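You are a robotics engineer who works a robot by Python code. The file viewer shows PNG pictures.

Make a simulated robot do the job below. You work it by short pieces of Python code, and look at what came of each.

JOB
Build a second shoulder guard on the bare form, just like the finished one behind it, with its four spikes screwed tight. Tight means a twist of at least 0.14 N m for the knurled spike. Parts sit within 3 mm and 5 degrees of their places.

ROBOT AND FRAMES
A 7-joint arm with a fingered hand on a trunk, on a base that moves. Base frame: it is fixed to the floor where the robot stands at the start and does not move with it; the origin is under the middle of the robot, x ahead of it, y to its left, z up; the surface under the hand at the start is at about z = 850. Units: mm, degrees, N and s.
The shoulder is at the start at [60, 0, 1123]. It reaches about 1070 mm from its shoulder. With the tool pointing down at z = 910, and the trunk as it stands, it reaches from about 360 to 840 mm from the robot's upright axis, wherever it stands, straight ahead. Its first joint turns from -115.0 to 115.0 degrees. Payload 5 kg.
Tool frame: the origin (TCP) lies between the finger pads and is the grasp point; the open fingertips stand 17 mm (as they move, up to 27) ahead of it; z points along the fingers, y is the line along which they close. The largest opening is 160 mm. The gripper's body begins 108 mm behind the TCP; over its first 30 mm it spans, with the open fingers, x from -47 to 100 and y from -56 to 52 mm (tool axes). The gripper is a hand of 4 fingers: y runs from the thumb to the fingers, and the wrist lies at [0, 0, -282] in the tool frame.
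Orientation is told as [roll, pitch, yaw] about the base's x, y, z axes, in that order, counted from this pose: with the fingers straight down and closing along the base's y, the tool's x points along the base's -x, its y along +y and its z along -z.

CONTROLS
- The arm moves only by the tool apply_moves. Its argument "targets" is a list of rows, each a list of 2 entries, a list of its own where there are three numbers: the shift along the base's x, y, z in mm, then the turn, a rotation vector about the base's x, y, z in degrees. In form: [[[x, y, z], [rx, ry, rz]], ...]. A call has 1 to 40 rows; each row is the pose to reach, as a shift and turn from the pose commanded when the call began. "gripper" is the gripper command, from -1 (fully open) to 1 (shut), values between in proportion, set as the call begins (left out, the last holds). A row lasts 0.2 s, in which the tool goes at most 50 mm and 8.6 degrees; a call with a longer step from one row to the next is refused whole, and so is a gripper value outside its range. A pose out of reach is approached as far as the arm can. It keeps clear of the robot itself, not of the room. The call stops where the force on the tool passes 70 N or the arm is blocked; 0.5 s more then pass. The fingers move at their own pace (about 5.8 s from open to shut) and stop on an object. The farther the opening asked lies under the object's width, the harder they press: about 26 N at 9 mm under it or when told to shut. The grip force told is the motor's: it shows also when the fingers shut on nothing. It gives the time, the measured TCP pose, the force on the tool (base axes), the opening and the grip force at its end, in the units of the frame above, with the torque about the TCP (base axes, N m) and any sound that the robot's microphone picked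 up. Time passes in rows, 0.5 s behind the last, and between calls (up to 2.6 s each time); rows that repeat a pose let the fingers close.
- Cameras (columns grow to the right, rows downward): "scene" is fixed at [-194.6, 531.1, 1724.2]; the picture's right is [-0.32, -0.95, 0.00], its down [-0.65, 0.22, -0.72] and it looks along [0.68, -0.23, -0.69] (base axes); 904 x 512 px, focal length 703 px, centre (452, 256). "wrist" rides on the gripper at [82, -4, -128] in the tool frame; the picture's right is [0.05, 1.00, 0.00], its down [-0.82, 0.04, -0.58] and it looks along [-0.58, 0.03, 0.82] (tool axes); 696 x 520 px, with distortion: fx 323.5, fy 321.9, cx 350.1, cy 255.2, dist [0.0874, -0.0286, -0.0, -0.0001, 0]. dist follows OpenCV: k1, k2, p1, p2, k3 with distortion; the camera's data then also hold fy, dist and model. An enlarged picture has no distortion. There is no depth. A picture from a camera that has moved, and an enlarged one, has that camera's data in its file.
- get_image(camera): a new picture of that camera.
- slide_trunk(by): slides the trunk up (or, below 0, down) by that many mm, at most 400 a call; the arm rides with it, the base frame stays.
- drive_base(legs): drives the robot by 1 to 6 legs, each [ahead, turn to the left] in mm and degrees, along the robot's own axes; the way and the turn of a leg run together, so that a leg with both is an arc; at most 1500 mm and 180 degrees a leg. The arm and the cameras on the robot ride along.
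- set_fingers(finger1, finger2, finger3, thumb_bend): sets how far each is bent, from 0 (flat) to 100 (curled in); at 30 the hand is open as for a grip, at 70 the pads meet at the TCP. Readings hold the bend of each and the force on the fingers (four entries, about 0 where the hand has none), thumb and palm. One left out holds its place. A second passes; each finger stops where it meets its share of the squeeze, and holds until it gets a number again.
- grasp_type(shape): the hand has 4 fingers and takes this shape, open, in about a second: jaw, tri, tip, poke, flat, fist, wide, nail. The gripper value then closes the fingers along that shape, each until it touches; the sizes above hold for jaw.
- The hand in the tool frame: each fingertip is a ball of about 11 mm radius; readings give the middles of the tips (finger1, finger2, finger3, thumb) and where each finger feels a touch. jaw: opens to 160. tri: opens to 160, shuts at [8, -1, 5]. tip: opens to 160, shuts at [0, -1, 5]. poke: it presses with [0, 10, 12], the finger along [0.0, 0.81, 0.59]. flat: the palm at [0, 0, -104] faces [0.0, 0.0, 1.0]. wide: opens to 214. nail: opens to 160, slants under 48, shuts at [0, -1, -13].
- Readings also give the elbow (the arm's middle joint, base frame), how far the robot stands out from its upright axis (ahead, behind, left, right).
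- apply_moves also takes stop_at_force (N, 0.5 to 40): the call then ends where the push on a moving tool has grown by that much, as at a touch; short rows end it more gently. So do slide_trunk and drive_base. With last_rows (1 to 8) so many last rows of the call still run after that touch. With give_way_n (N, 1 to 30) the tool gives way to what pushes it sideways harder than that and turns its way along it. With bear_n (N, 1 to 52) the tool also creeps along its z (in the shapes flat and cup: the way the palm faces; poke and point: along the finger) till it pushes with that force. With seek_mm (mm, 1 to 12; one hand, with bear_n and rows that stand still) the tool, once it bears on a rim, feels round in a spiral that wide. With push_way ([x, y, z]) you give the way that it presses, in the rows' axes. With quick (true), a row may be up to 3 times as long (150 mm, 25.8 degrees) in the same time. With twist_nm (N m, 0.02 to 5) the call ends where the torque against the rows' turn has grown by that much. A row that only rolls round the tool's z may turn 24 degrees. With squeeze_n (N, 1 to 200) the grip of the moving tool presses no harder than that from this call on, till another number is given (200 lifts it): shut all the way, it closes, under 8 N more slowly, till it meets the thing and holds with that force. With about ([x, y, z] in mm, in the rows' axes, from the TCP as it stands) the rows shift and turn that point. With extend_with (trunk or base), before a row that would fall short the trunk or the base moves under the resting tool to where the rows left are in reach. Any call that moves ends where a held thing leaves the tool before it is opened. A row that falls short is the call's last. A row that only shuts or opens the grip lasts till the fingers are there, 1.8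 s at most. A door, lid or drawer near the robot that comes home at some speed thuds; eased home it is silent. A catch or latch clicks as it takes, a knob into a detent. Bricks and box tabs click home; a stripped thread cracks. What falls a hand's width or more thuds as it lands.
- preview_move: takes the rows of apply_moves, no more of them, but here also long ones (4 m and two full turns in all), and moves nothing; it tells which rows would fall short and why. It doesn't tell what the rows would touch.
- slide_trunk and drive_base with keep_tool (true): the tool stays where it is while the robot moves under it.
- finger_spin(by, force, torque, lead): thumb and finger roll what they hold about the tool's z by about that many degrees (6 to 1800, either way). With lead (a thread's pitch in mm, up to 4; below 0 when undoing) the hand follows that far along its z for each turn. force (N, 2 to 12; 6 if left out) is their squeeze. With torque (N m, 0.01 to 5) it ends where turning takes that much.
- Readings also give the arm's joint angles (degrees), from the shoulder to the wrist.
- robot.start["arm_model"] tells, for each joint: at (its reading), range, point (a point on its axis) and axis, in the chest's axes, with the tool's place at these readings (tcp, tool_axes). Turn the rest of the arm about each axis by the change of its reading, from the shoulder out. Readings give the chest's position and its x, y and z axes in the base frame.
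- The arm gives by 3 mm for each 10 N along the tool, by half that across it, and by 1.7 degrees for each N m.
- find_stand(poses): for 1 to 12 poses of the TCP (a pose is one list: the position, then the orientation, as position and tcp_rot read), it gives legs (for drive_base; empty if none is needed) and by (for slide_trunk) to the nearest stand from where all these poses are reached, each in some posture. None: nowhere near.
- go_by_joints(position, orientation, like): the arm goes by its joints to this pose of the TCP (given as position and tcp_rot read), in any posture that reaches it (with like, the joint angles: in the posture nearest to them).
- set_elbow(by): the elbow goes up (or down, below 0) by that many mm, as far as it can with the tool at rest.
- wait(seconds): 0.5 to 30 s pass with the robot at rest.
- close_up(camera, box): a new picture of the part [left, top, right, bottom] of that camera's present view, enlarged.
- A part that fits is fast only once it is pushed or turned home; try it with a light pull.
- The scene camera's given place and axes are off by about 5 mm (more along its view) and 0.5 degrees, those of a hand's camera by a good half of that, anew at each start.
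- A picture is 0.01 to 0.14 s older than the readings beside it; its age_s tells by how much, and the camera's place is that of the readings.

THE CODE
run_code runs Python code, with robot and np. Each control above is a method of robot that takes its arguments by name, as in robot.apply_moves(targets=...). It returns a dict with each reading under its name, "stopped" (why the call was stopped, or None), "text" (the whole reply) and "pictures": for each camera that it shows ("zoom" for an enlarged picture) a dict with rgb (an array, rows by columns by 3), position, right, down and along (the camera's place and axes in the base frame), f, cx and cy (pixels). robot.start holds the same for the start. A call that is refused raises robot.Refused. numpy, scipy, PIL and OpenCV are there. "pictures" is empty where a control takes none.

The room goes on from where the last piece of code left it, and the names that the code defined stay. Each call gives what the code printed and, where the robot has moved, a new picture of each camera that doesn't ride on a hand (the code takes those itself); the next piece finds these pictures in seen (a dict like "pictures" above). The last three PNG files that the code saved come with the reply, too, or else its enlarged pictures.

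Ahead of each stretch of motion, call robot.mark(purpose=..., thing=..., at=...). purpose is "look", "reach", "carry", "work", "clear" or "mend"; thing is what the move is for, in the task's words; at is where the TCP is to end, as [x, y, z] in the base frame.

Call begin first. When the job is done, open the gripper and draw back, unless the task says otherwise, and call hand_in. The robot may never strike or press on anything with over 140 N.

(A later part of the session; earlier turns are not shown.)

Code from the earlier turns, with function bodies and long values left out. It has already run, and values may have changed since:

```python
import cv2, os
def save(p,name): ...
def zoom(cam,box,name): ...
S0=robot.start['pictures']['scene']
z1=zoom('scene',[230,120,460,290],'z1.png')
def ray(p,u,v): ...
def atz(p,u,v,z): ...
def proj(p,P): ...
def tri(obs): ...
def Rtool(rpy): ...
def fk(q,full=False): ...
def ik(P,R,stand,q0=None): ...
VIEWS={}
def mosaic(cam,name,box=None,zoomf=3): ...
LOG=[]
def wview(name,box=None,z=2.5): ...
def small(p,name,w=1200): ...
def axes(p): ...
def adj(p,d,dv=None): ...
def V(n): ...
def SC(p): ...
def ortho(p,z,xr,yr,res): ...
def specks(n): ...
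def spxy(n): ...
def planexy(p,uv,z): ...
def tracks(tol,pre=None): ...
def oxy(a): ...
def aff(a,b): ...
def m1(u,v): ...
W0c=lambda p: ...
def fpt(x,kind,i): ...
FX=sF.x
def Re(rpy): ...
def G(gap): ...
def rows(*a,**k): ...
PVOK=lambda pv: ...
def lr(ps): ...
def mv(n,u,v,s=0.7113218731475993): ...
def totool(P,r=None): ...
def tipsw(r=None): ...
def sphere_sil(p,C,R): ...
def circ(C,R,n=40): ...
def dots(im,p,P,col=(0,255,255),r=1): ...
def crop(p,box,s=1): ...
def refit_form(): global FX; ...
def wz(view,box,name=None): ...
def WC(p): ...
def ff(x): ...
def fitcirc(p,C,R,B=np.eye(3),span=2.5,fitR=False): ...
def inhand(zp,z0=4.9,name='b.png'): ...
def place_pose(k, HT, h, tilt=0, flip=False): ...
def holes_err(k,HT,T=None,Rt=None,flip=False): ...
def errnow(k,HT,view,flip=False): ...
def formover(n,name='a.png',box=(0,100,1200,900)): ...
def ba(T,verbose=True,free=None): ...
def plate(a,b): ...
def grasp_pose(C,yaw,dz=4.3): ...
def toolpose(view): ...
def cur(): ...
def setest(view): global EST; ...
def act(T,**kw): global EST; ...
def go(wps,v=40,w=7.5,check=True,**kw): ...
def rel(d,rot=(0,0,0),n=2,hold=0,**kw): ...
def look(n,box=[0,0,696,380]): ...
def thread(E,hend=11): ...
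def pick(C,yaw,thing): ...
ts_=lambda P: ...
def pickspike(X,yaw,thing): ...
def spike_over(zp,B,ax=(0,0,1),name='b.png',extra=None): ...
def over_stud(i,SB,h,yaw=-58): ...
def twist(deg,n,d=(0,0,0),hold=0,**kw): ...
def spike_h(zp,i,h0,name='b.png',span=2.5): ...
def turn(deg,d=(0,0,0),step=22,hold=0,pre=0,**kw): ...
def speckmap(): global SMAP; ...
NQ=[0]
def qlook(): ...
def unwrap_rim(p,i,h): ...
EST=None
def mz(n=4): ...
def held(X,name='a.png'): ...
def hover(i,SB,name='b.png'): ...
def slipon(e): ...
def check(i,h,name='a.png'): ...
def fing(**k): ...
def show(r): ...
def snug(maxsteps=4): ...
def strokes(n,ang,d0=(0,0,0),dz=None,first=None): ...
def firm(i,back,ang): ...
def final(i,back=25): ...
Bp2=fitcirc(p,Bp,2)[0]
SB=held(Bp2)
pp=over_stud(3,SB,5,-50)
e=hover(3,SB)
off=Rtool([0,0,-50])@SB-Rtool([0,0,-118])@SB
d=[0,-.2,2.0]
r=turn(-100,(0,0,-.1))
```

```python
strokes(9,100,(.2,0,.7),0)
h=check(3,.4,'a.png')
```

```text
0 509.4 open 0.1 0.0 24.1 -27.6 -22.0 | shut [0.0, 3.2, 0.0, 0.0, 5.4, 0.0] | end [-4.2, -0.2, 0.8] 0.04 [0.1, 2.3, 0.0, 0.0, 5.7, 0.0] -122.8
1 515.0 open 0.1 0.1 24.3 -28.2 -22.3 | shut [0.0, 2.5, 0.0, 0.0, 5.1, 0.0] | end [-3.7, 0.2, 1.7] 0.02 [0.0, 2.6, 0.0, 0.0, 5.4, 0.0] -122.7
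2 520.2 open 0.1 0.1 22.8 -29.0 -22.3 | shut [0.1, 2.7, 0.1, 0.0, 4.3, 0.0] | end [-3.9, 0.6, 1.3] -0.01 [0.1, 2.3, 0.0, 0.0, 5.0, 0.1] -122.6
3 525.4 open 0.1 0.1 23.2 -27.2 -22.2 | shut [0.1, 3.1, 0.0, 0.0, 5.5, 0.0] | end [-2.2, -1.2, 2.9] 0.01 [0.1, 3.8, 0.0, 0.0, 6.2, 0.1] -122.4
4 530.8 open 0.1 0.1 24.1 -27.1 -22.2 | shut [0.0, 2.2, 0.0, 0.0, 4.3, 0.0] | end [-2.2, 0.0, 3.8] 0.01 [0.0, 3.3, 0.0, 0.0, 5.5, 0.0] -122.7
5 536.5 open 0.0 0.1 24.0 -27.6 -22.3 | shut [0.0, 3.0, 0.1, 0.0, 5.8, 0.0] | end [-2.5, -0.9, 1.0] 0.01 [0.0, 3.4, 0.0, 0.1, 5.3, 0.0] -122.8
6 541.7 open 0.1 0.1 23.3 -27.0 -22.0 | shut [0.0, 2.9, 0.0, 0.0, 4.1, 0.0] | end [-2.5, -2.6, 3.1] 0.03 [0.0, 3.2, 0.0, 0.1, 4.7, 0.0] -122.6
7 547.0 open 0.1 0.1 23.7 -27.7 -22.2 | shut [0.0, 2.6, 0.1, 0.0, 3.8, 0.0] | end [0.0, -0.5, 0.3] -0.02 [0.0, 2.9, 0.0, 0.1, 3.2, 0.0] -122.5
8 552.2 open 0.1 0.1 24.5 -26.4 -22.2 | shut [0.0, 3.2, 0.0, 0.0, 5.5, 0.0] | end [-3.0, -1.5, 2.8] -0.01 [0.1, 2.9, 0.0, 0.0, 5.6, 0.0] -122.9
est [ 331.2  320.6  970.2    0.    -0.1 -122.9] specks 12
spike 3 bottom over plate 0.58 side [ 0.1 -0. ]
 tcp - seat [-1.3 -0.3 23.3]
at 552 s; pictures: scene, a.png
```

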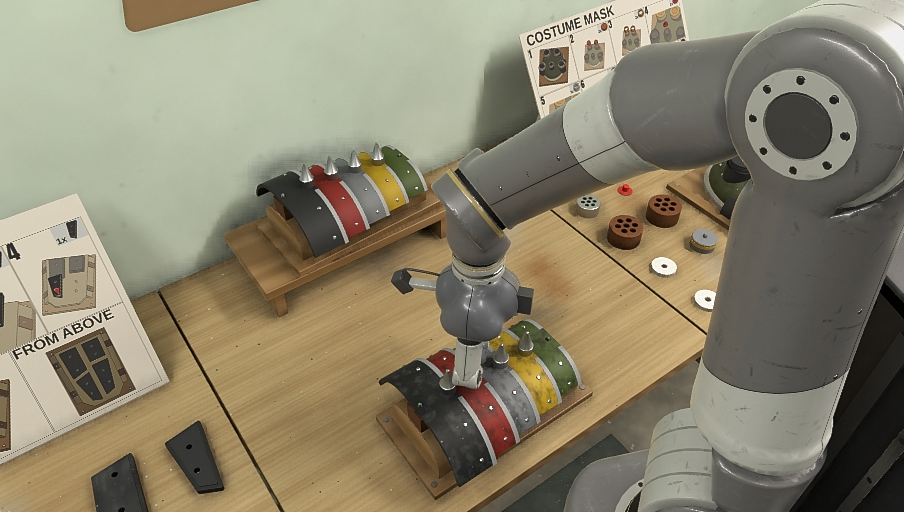

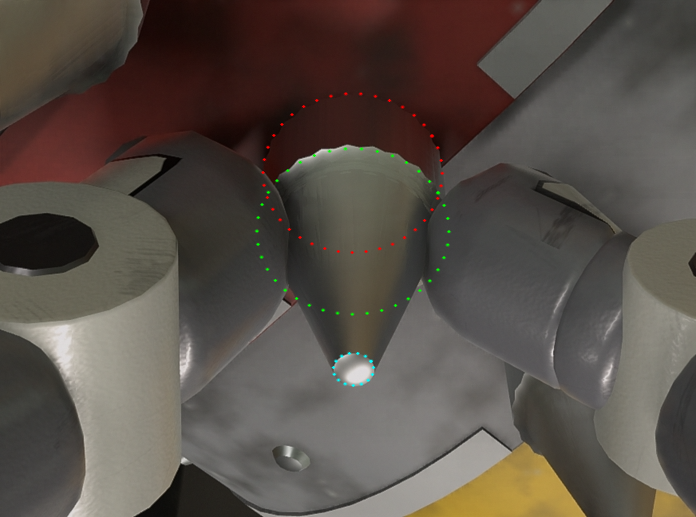

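```python
strokes(2,100,(0,0,-.3),0)
r=firm(3,70,62)
h=check(3,.2,'a.png')
names=['Q%d'%k for k in range(NQ[0]-2,NQ[0]+1)]
save(np.vstack([unwrap_rim(V(n),3,.4) for n in names]),'c.png')
```

```text
0 557.7 open 0.1 0.1 23.4 -28.2 -21.8 | shut [0.0, 2.8, 0.0, 0.1, 4.7, 0.0] | end [-2.7, -0.3, 4.9] 0.0 [0.0, 3.4, 0.0, 0.1, 6.0, 0.1] -122.3
1 563.1 open 0.0 0.1 24.2 -26.8 -22.0 | shut [0.1, 2.9, 0.1, 0.1, 5.0, 0.0] | end [-2.5, 2.1, 4.6] 0.0 [0.1, 3.4, 0.0, 0.0, 5.7, 0.0] -122.4
None 565.5 [331.8, 321.7, 968.7] [0.0, -0.1, -52.1] [0.4, 0.0, -0.1] [0.01, 0.01, 0.0] 27.5 0.1 [0.0, 0.1, 0.0, 0.0, 0.0, 0.0] [58.9, 223.1, 1509.7] 
est [333.6 320.6 968.9  -0.   -0.1 -52.1] specks 31
spike 3 bottom over plate 0.77 side [0.1 0.1]
 tcp - seat [ 1.2 -0.3 22.1]
None 566.1 [333.0, 322.3, 965.4] [0.0, 0.0, -52.4] [1.0, 0.0, 2.5] [0.03, -0.02, -0.04] 27.7 0.1 [0.0, 2.8, 0.0, 0.0, 0.0, 0.1] [58.2, 225.3, 1509.3] 
None 567.6 [330.8, 321.5, 964.9] [0.0, -0.1, -52.3] [-1.1, 1.6, 1.0] [0.01, -0.01, 0.07] 18.0 26.3 [0.0, 23.5, 0.1, 0.0, 21.7, 0.0] [56.6, 226.6, 1512.9] {'mean force': [0.6, 1.07, 1.28]}
[None, [-1.4, 11.0, 5.6], None, [1.0, -10.6, 4.8]]
None 572.1 [331.2, 320.7, 968.3] [0.1, 0.2, -114.0] [1.3, -1.2, 5.4] [-0.06, -0.07, 0.13] 18.0 25.9 [0.1, 23.0, 0.1, 0.0, 20.4, 0.1] [54.6, 220.8, 1510.3] 
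[None, [-1.1, 9.4, 7.5], None, [0.9, -9.8, 7.4]]
est [ 332.5  320.2  967.5   -0.     0.2 -114. ] specks 8
spike 3 bottom over plate 0.32 side [ 0. -0.]
 tcp - seat [ 0.  -0.7 20.6]
at 572 s; pictures: scene, b.png, a.png, c.png
```

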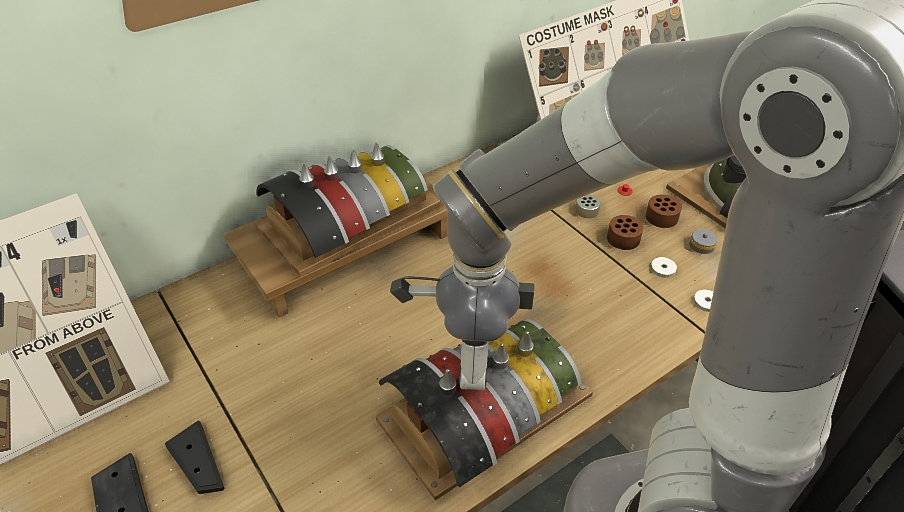

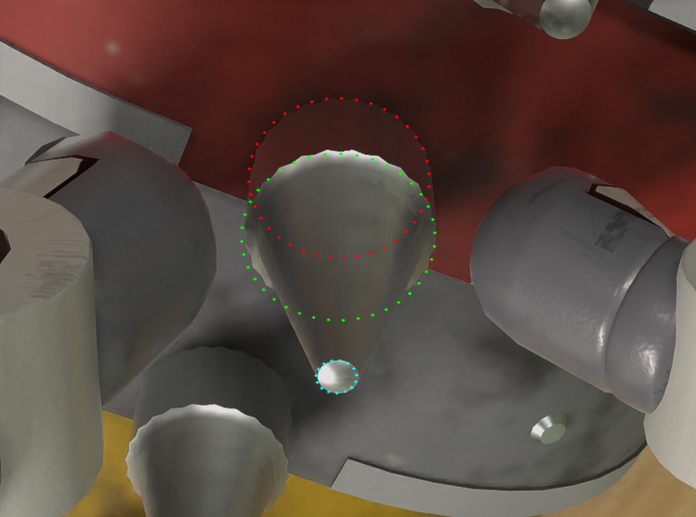

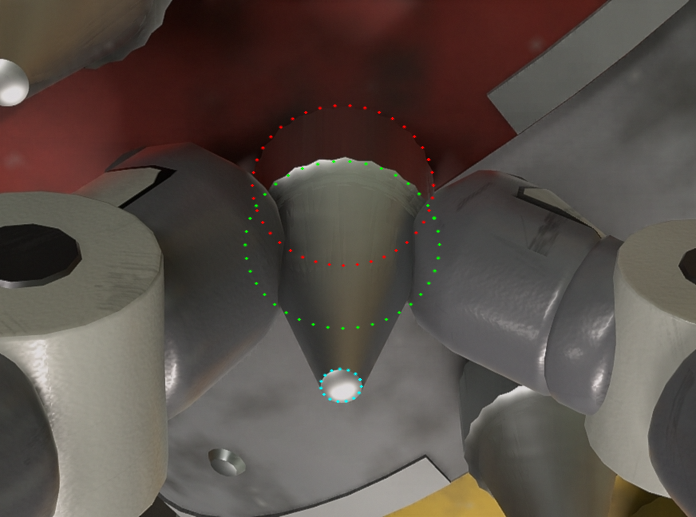

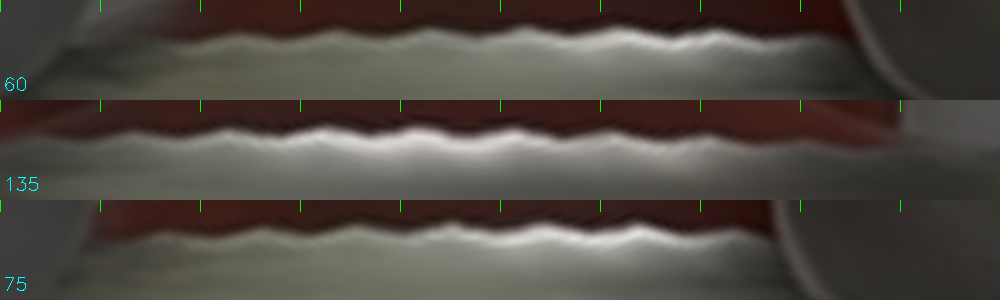

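```python
m=final(3,38)
```

```text
None 574.8 [333.0, 321.4, 965.1] [0.1, -0.3, -76.2] [0.2, -0.6, 0.5] [-0.01, 0.02, -0.02] 27.4 0.0 [0.0, 0.0, 0.0, 0.0, 0.0, 0.0] [57.5, 222.1, 1505.8] 
est [333.  320.3 964.7   0.1  -0.3 -76.2] specks 18
spike 3 bottom over plate 0.82 side [0.1 0. ]
 tcp - seat [ 0.6 -0.6 17.8]
None 575.4 [332.0, 321.8, 964.8] [0.1, -0.3, -76.3] [0.2, 0.1, 0.7] [-0.02, -0.03, 0.02] 27.8 0.0 [0.0, 0.3, 0.0, 0.0, 0.0, 0.1] [56.1, 224.5, 1510.4] 
None 576.9 [330.7, 322.3, 964.6] [0.0, -0.2, -76.2] [-2.3, 0.4, 0.7] [0.03, 0.1, 0.1] 19.0 26.2 [0.1, 21.6, 0.0, 0.0, 23.8, 0.1] [56.1, 224.5, 1510.4] {'mean force': [-0.8, -0.05, 0.73]}
[None, [-2.0, 12.4, 5.0], None, [0.2, -11.3, 6.0]]
None 578.0 [331.0, 322.4, 964.7] [-0.2, 0.2, -83.7] [-3.7, -0.6, -0.5] [-0.01, 0.07, 0.17] 19.0 25.9 [0.0, 22.7, 0.0, 0.1, 25.4, 0.0] [56.1, 223.3, 1513.4] 
Mz [0.15, 0.13] mean 0.14 [-3.16, -1.21, -0.36] [0.1, 22.7, 0.0, 0.0, 25.7, 0.1] 579.0
None 579.9 [331.4, 323.2, 965.5] [-0.4, -0.3, -88.2] [-0.5, 4.1, -0.7] [0.0, 0.07, 0.0] 19.6 25.6 [0.0, 21.4, 0.0, 0.0, 21.8, 0.0] [60.9, 225.9, 1507.9] 
None 581.1 [330.9, 324.1, 965.8] [0.0, 0.1, -98.2] [-1.6, 3.8, 2.7] [0.03, 0.05, 0.02] 19.6 25.9 [0.1, 19.8, 0.0, 0.1, 23.7, 0.0] [56.8, 225.1, 1510.3] 
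None 582.1 [331.3, 322.7, 968.2] [0.1, 0.0, -107.9] [-1.5, 0.3, 8.2] [-0.01, -0.05, 0.13] 19.7 24.3 [0.1, 21.2, 0.1, 0.1, 21.7, 0.0] [57.9, 221.7, 1510.8] 
held torque 0.13 [None, [-0.7, 9.9, 6.7], None, [-0.2, -9.6, 6.7]] [0.1, 0.0, -107.9]
est [ 332.3  321.6  966.9    0.1   -0.2 -107.8] specks 10
spike 3 bottom over plate 0.38 side [ 0.2 -0. ]
 tcp - seat [-0.1  0.7 20. ]
at 582 s; pictures: scene, b.png, a.png, c.png
```

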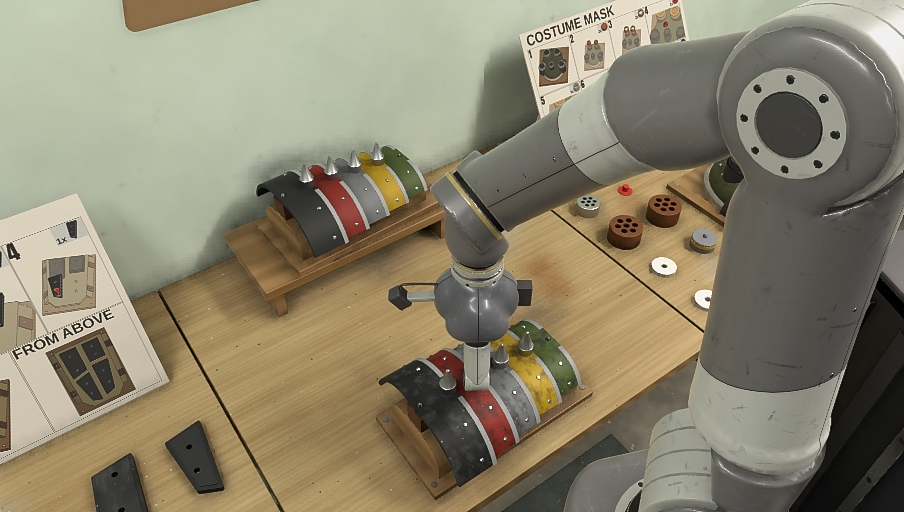

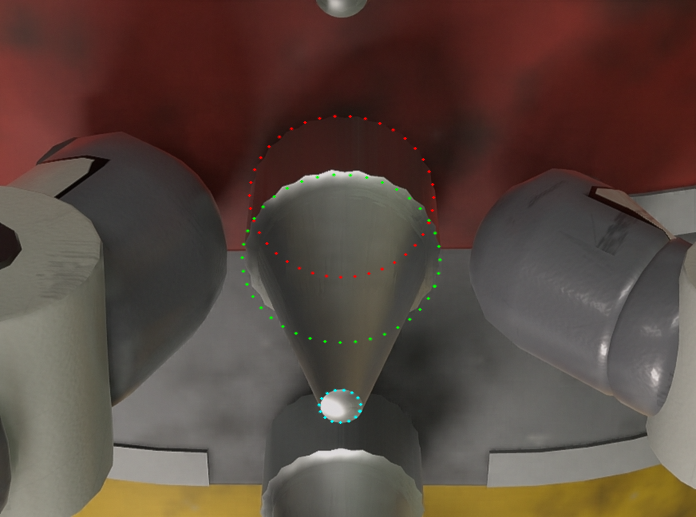

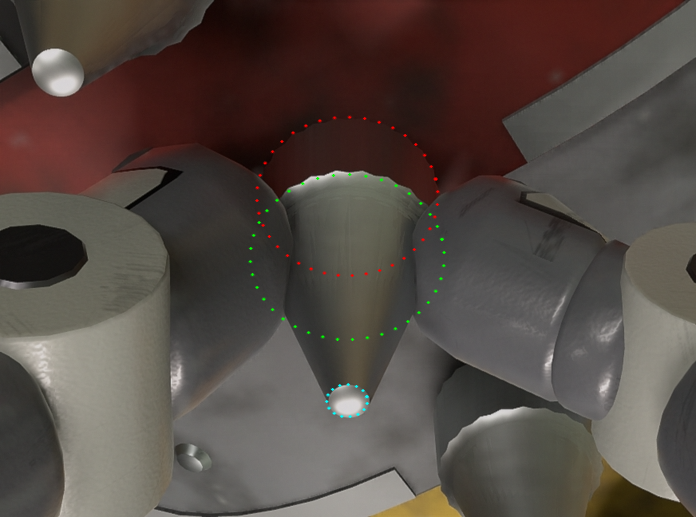

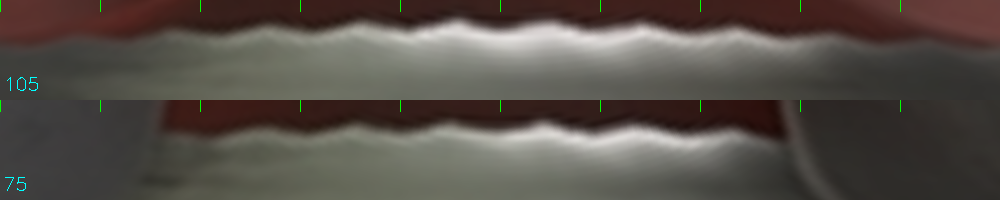

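```python
r=turn(38,(0,0,0),pre=1,gripper=G(28));assert r['stopped'] is None
h=check(3,.6,'b.png');e=EST[:3]-fpt(FX,'sb',3)-[0,0,12];n0='Q%d'%NQ[0]
if np.linalg.norm(e[:2])>.7 or abs(e[2]-17.6)>.6: r=rel([-e[0]*.5,-e[1]*.5,17.4-e[2]],n=1)
r=rel([0,0,0],n=2,gripper=1,squeeze_n=200);print(r['touch'])
best=0
for a in (6,2.5,2.5,2.5):
    r=rel([0,0,-.15],(0,0,-a),n=2);m=r['moment'][2]
    if m>0.14: m=(2*mz(2)+m)/3
    print('  ->',round(m,3),LOG[-1]['tcp_rot'][2],LOG[-1]['touch'])
    if m>=0.18 or m<best-0.05: break
    best=max(best,m)
h3=check(3,.6,'a.png')
save(np.vstack([unwrap_rim(V(n0),3,h),unwrap_rim(V('Q%d'%NQ[0]),3,h3)]),'c.png')
```

```text
None 585.0 [332.1, 323.5, 965.5] [0.3, 0.0, -69.9] [-0.1, 0.3, 1.5] [0.02, -0.04, 0.01] 27.0 0.1 [0.1, 0.5, 0.0, 0.0, 0.1, 0.0] [57.9, 227.0, 1508.8] 
est [332.5 321.7 964.5   0.2  -0.1 -69.9] specks 25
spike 3 bottom over plate 0.56 side [0.2 0.1]
 tcp - seat [ 0.   0.8 17.6]
None 585.4 [330.8, 323.0, 963.6] [0.2, -0.1, -70.1] [-0.2, 0.0, -0.4] [0.03, -0.01, 0.02] 27.9 0.0 [0.0, 0.0, 0.1, 0.1, 0.0, 0.0] [60.4, 223.9, 1508.7] 
None 586.9 [330.6, 322.9, 963.2] [0.1, -0.1, -70.0] [-0.2, -0.9, 0.1] [-0.02, 0.03, 0.13] 17.3 26.0 [0.0, 22.8, 0.1, 0.0, 24.4, 0.1] [60.5, 222.5, 1512.1] {'mean force': [-0.45, -0.3, 0.91]}
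[None, [-1.2, 11.0, 6.0], None, [1.5, -10.7, 6.0]]
None 587.7 [330.4, 323.1, 963.2] [0.0, -0.1, -76.0] [0.2, -1.0, 1.2] [0.0, 0.04, 0.3] 17.3 25.6 [0.0, 26.7, 0.0, 0.1, 26.7, 0.1] [60.9, 224.4, 1509.2] 
Mz [0.25, 0.26] mean 0.255 [0.08, 0.56, 2.04] [0.0, 27.0, 0.0, 0.0, 27.0, 0.0] 588.7
  -> 0.27 -75.7 [None, [-2.0, 11.7, 6.1], None, [1.9, -10.8, 6.4]]
est [331.5 320.9 964.2  -0.   -0.1 -75.8] specks 18
spike 3 bottom over plate 0.52 side [0.1 0. ]
 tcp - seat [-0.9 -0.  17.3]
at 589 s; pictures: scene, b.png, a.png, c.png
```

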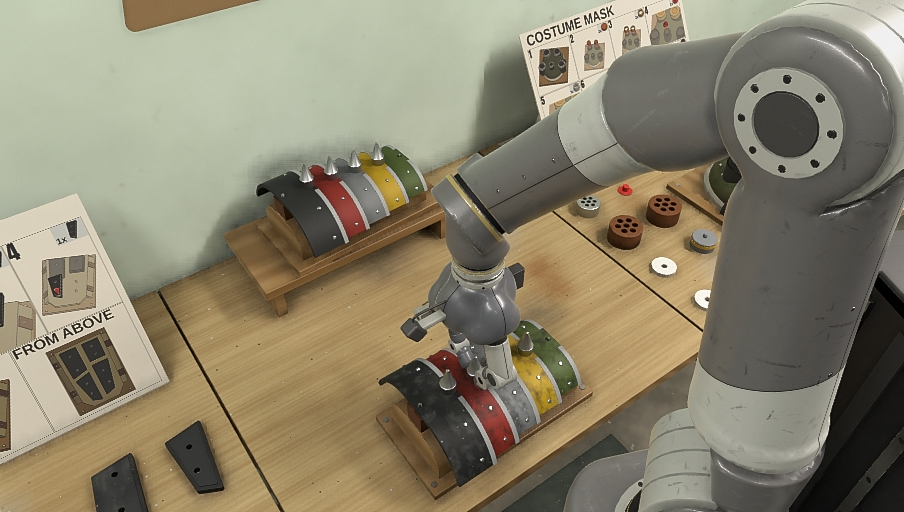

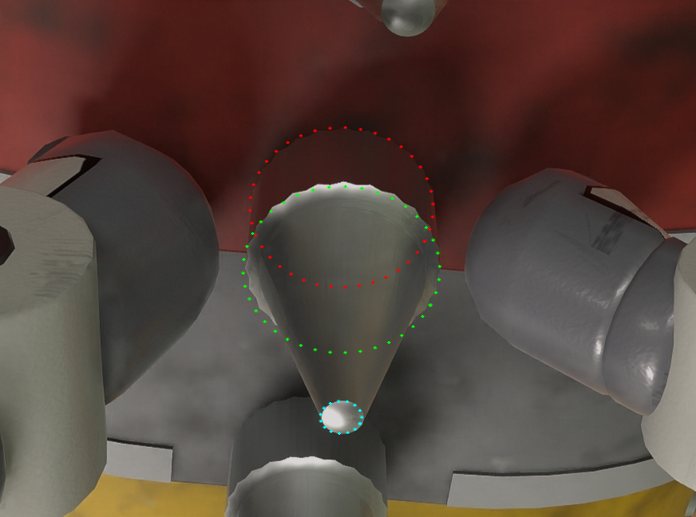

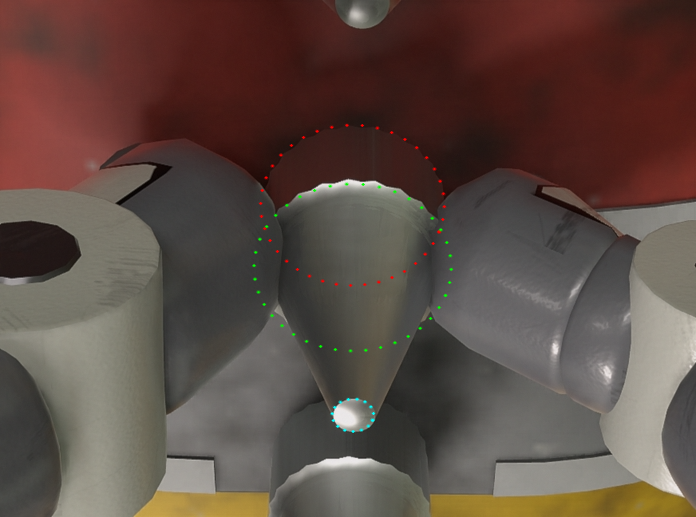

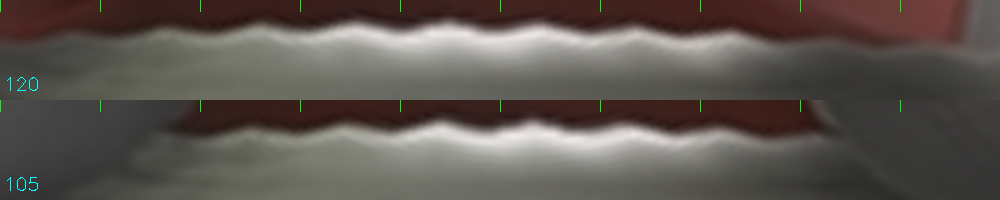

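```python
robot.mark(purpose='clear',thing='fourth spike',at=[420,230,1130])
r=rel([0,0,.5],n=1,hold=1,gripper=G(36))
r=go([[332.4,320.9,1020,-75],[360,295,1085,-74],[420,230,1130,-73]],gripper=-1)
n=qlook();small(VIEWS[n],'m.png',1100)
f1=zoom('scene',[365,305,605,500],'a.png');f2=zoom('scene',[230,120,460,290],'b.png')
p=SC(zoom('scene',[415,315,565,400],'tmp.png'));os.remove('tmp.png')
for i in range(1,5):
    top=fpt(FX,'sb',i)+[0,0,12];C=fitcirc(p,top+[0,0,40.5],2,span=2)[0];print(i,'tip off',C-top-[0,0,40.5])
print('model change',np.abs(cv2.blur(f2['rgb'].astype(float)-z1['rgb'],(5,5)))[50:440,150:780].max())
```

```text
None 590.4 [330.4, 323.1, 963.4] [0.0, -0.1, -76.2] [0.2, 0.3, 0.2] [0.0, -0.01, -0.01] 37.7 0.0 [0.0, 0.0, 0.0, 0.1, 0.0, 0.0] [60.0, 225.7, 1510.9] 
None 592.5 [421.8, 230.8, 1130.8] [-0.2, 0.1, -73.5] [-0.3, -0.1, -0.7] [-0.01, -0.01, -0.03] 160.2 0.0 [0.0, 0.1, 0.0, 0.0, 0.0, 0.1] [40.0, 194.5, 1509.1] 
est [ 420.4  229.6 1130.5   -0.2    0.   -73.5] specks 48
1 tip off [-0.1  0.1  0. ]
2 tip off [-0.1 -0.1  0. ]
3 tip off [-0.1 -0.1  0. ]
4 tip off [ 0.1 -0.1  0. ]
model change 111.16
at 592 s; pictures: scene, m.png, a.png, b.png
```

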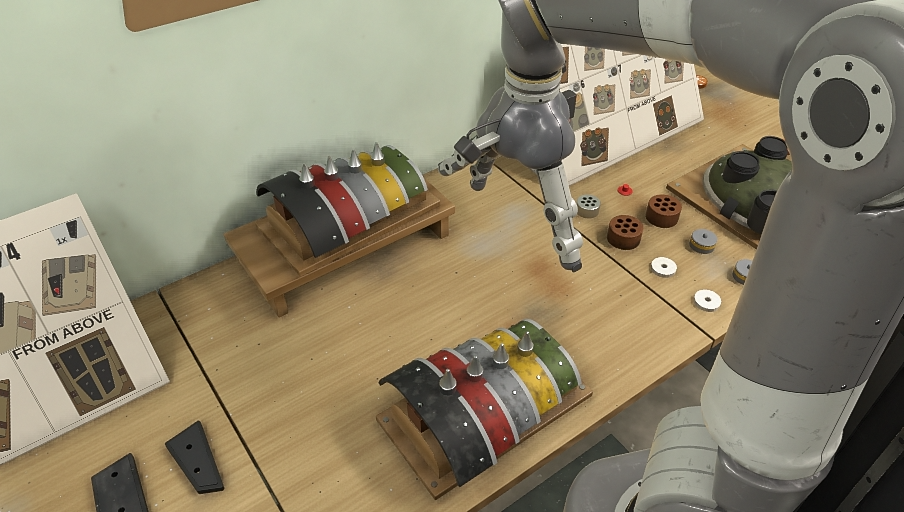

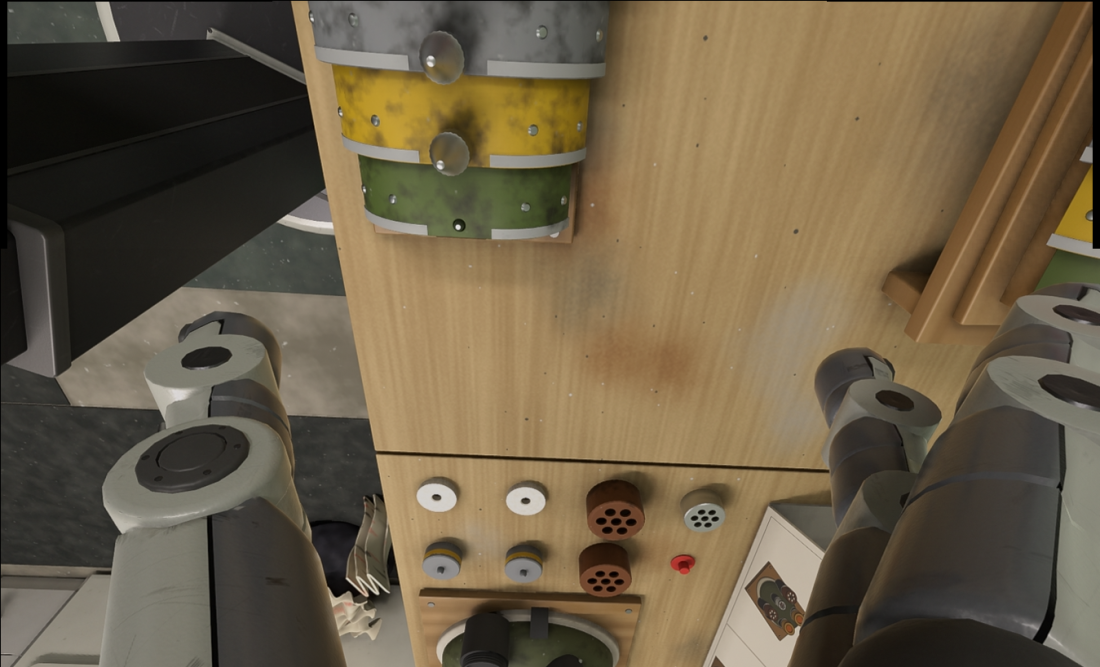

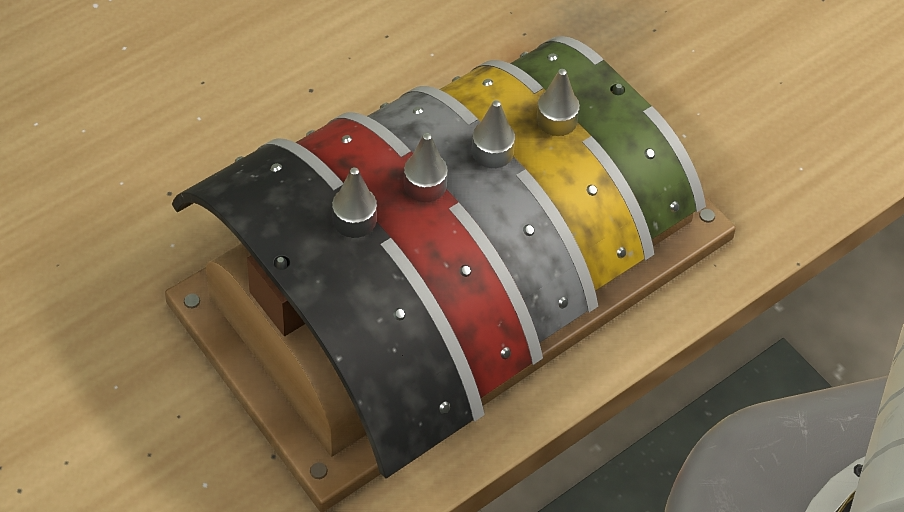

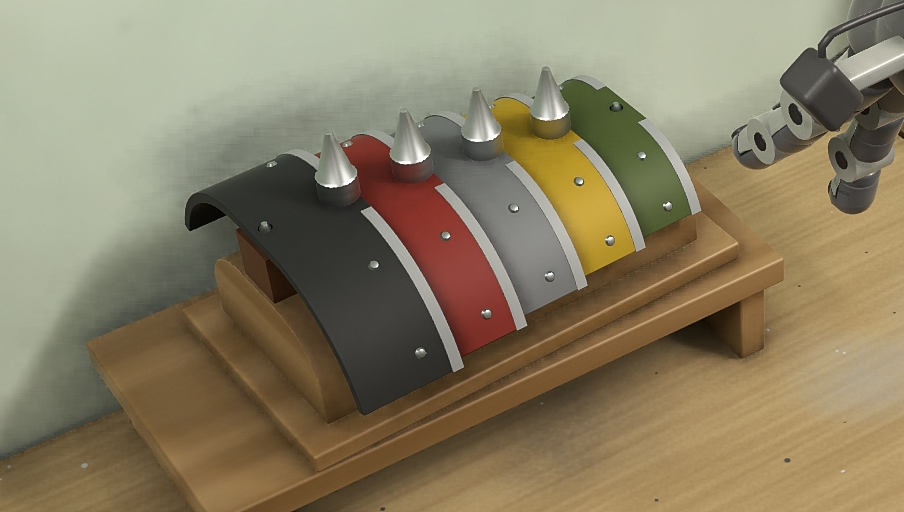

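```python
now=robot.get_image(camera='scene')['pictures']['scene']['rgb']
def hp(a): a=np.log(cv2.cvtColor(a,cv2.COLOR_RGB2GRAY).astype(np.float32)+15);return cv2.GaussianBlur(a,(0,0),1)-cv2.GaussianBlur(a,(0,0),5)
save((np.vstack([np.abs(hp(now)-hp(S0['rgb'])),np.abs(hp(f2['rgb'])-hp(z1['rgb']))])*700).clip(0,255).astype(np.uint8),'a.png')
print('max force',max(np.linalg.norm(r['force']) for r in LOG))
```

```text
max force 14.021768789992224
at 592 s; pictures: a.png
```

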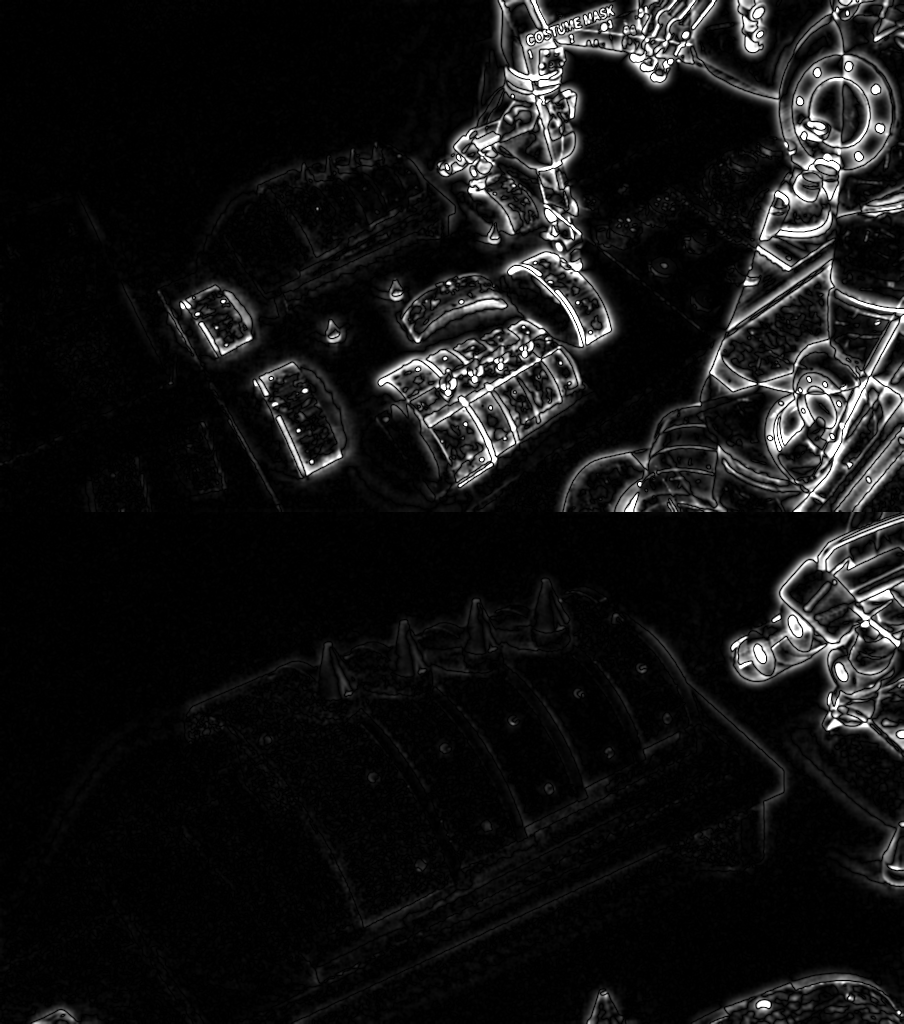

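Request:
hand_in()

```text
Handed in.
```

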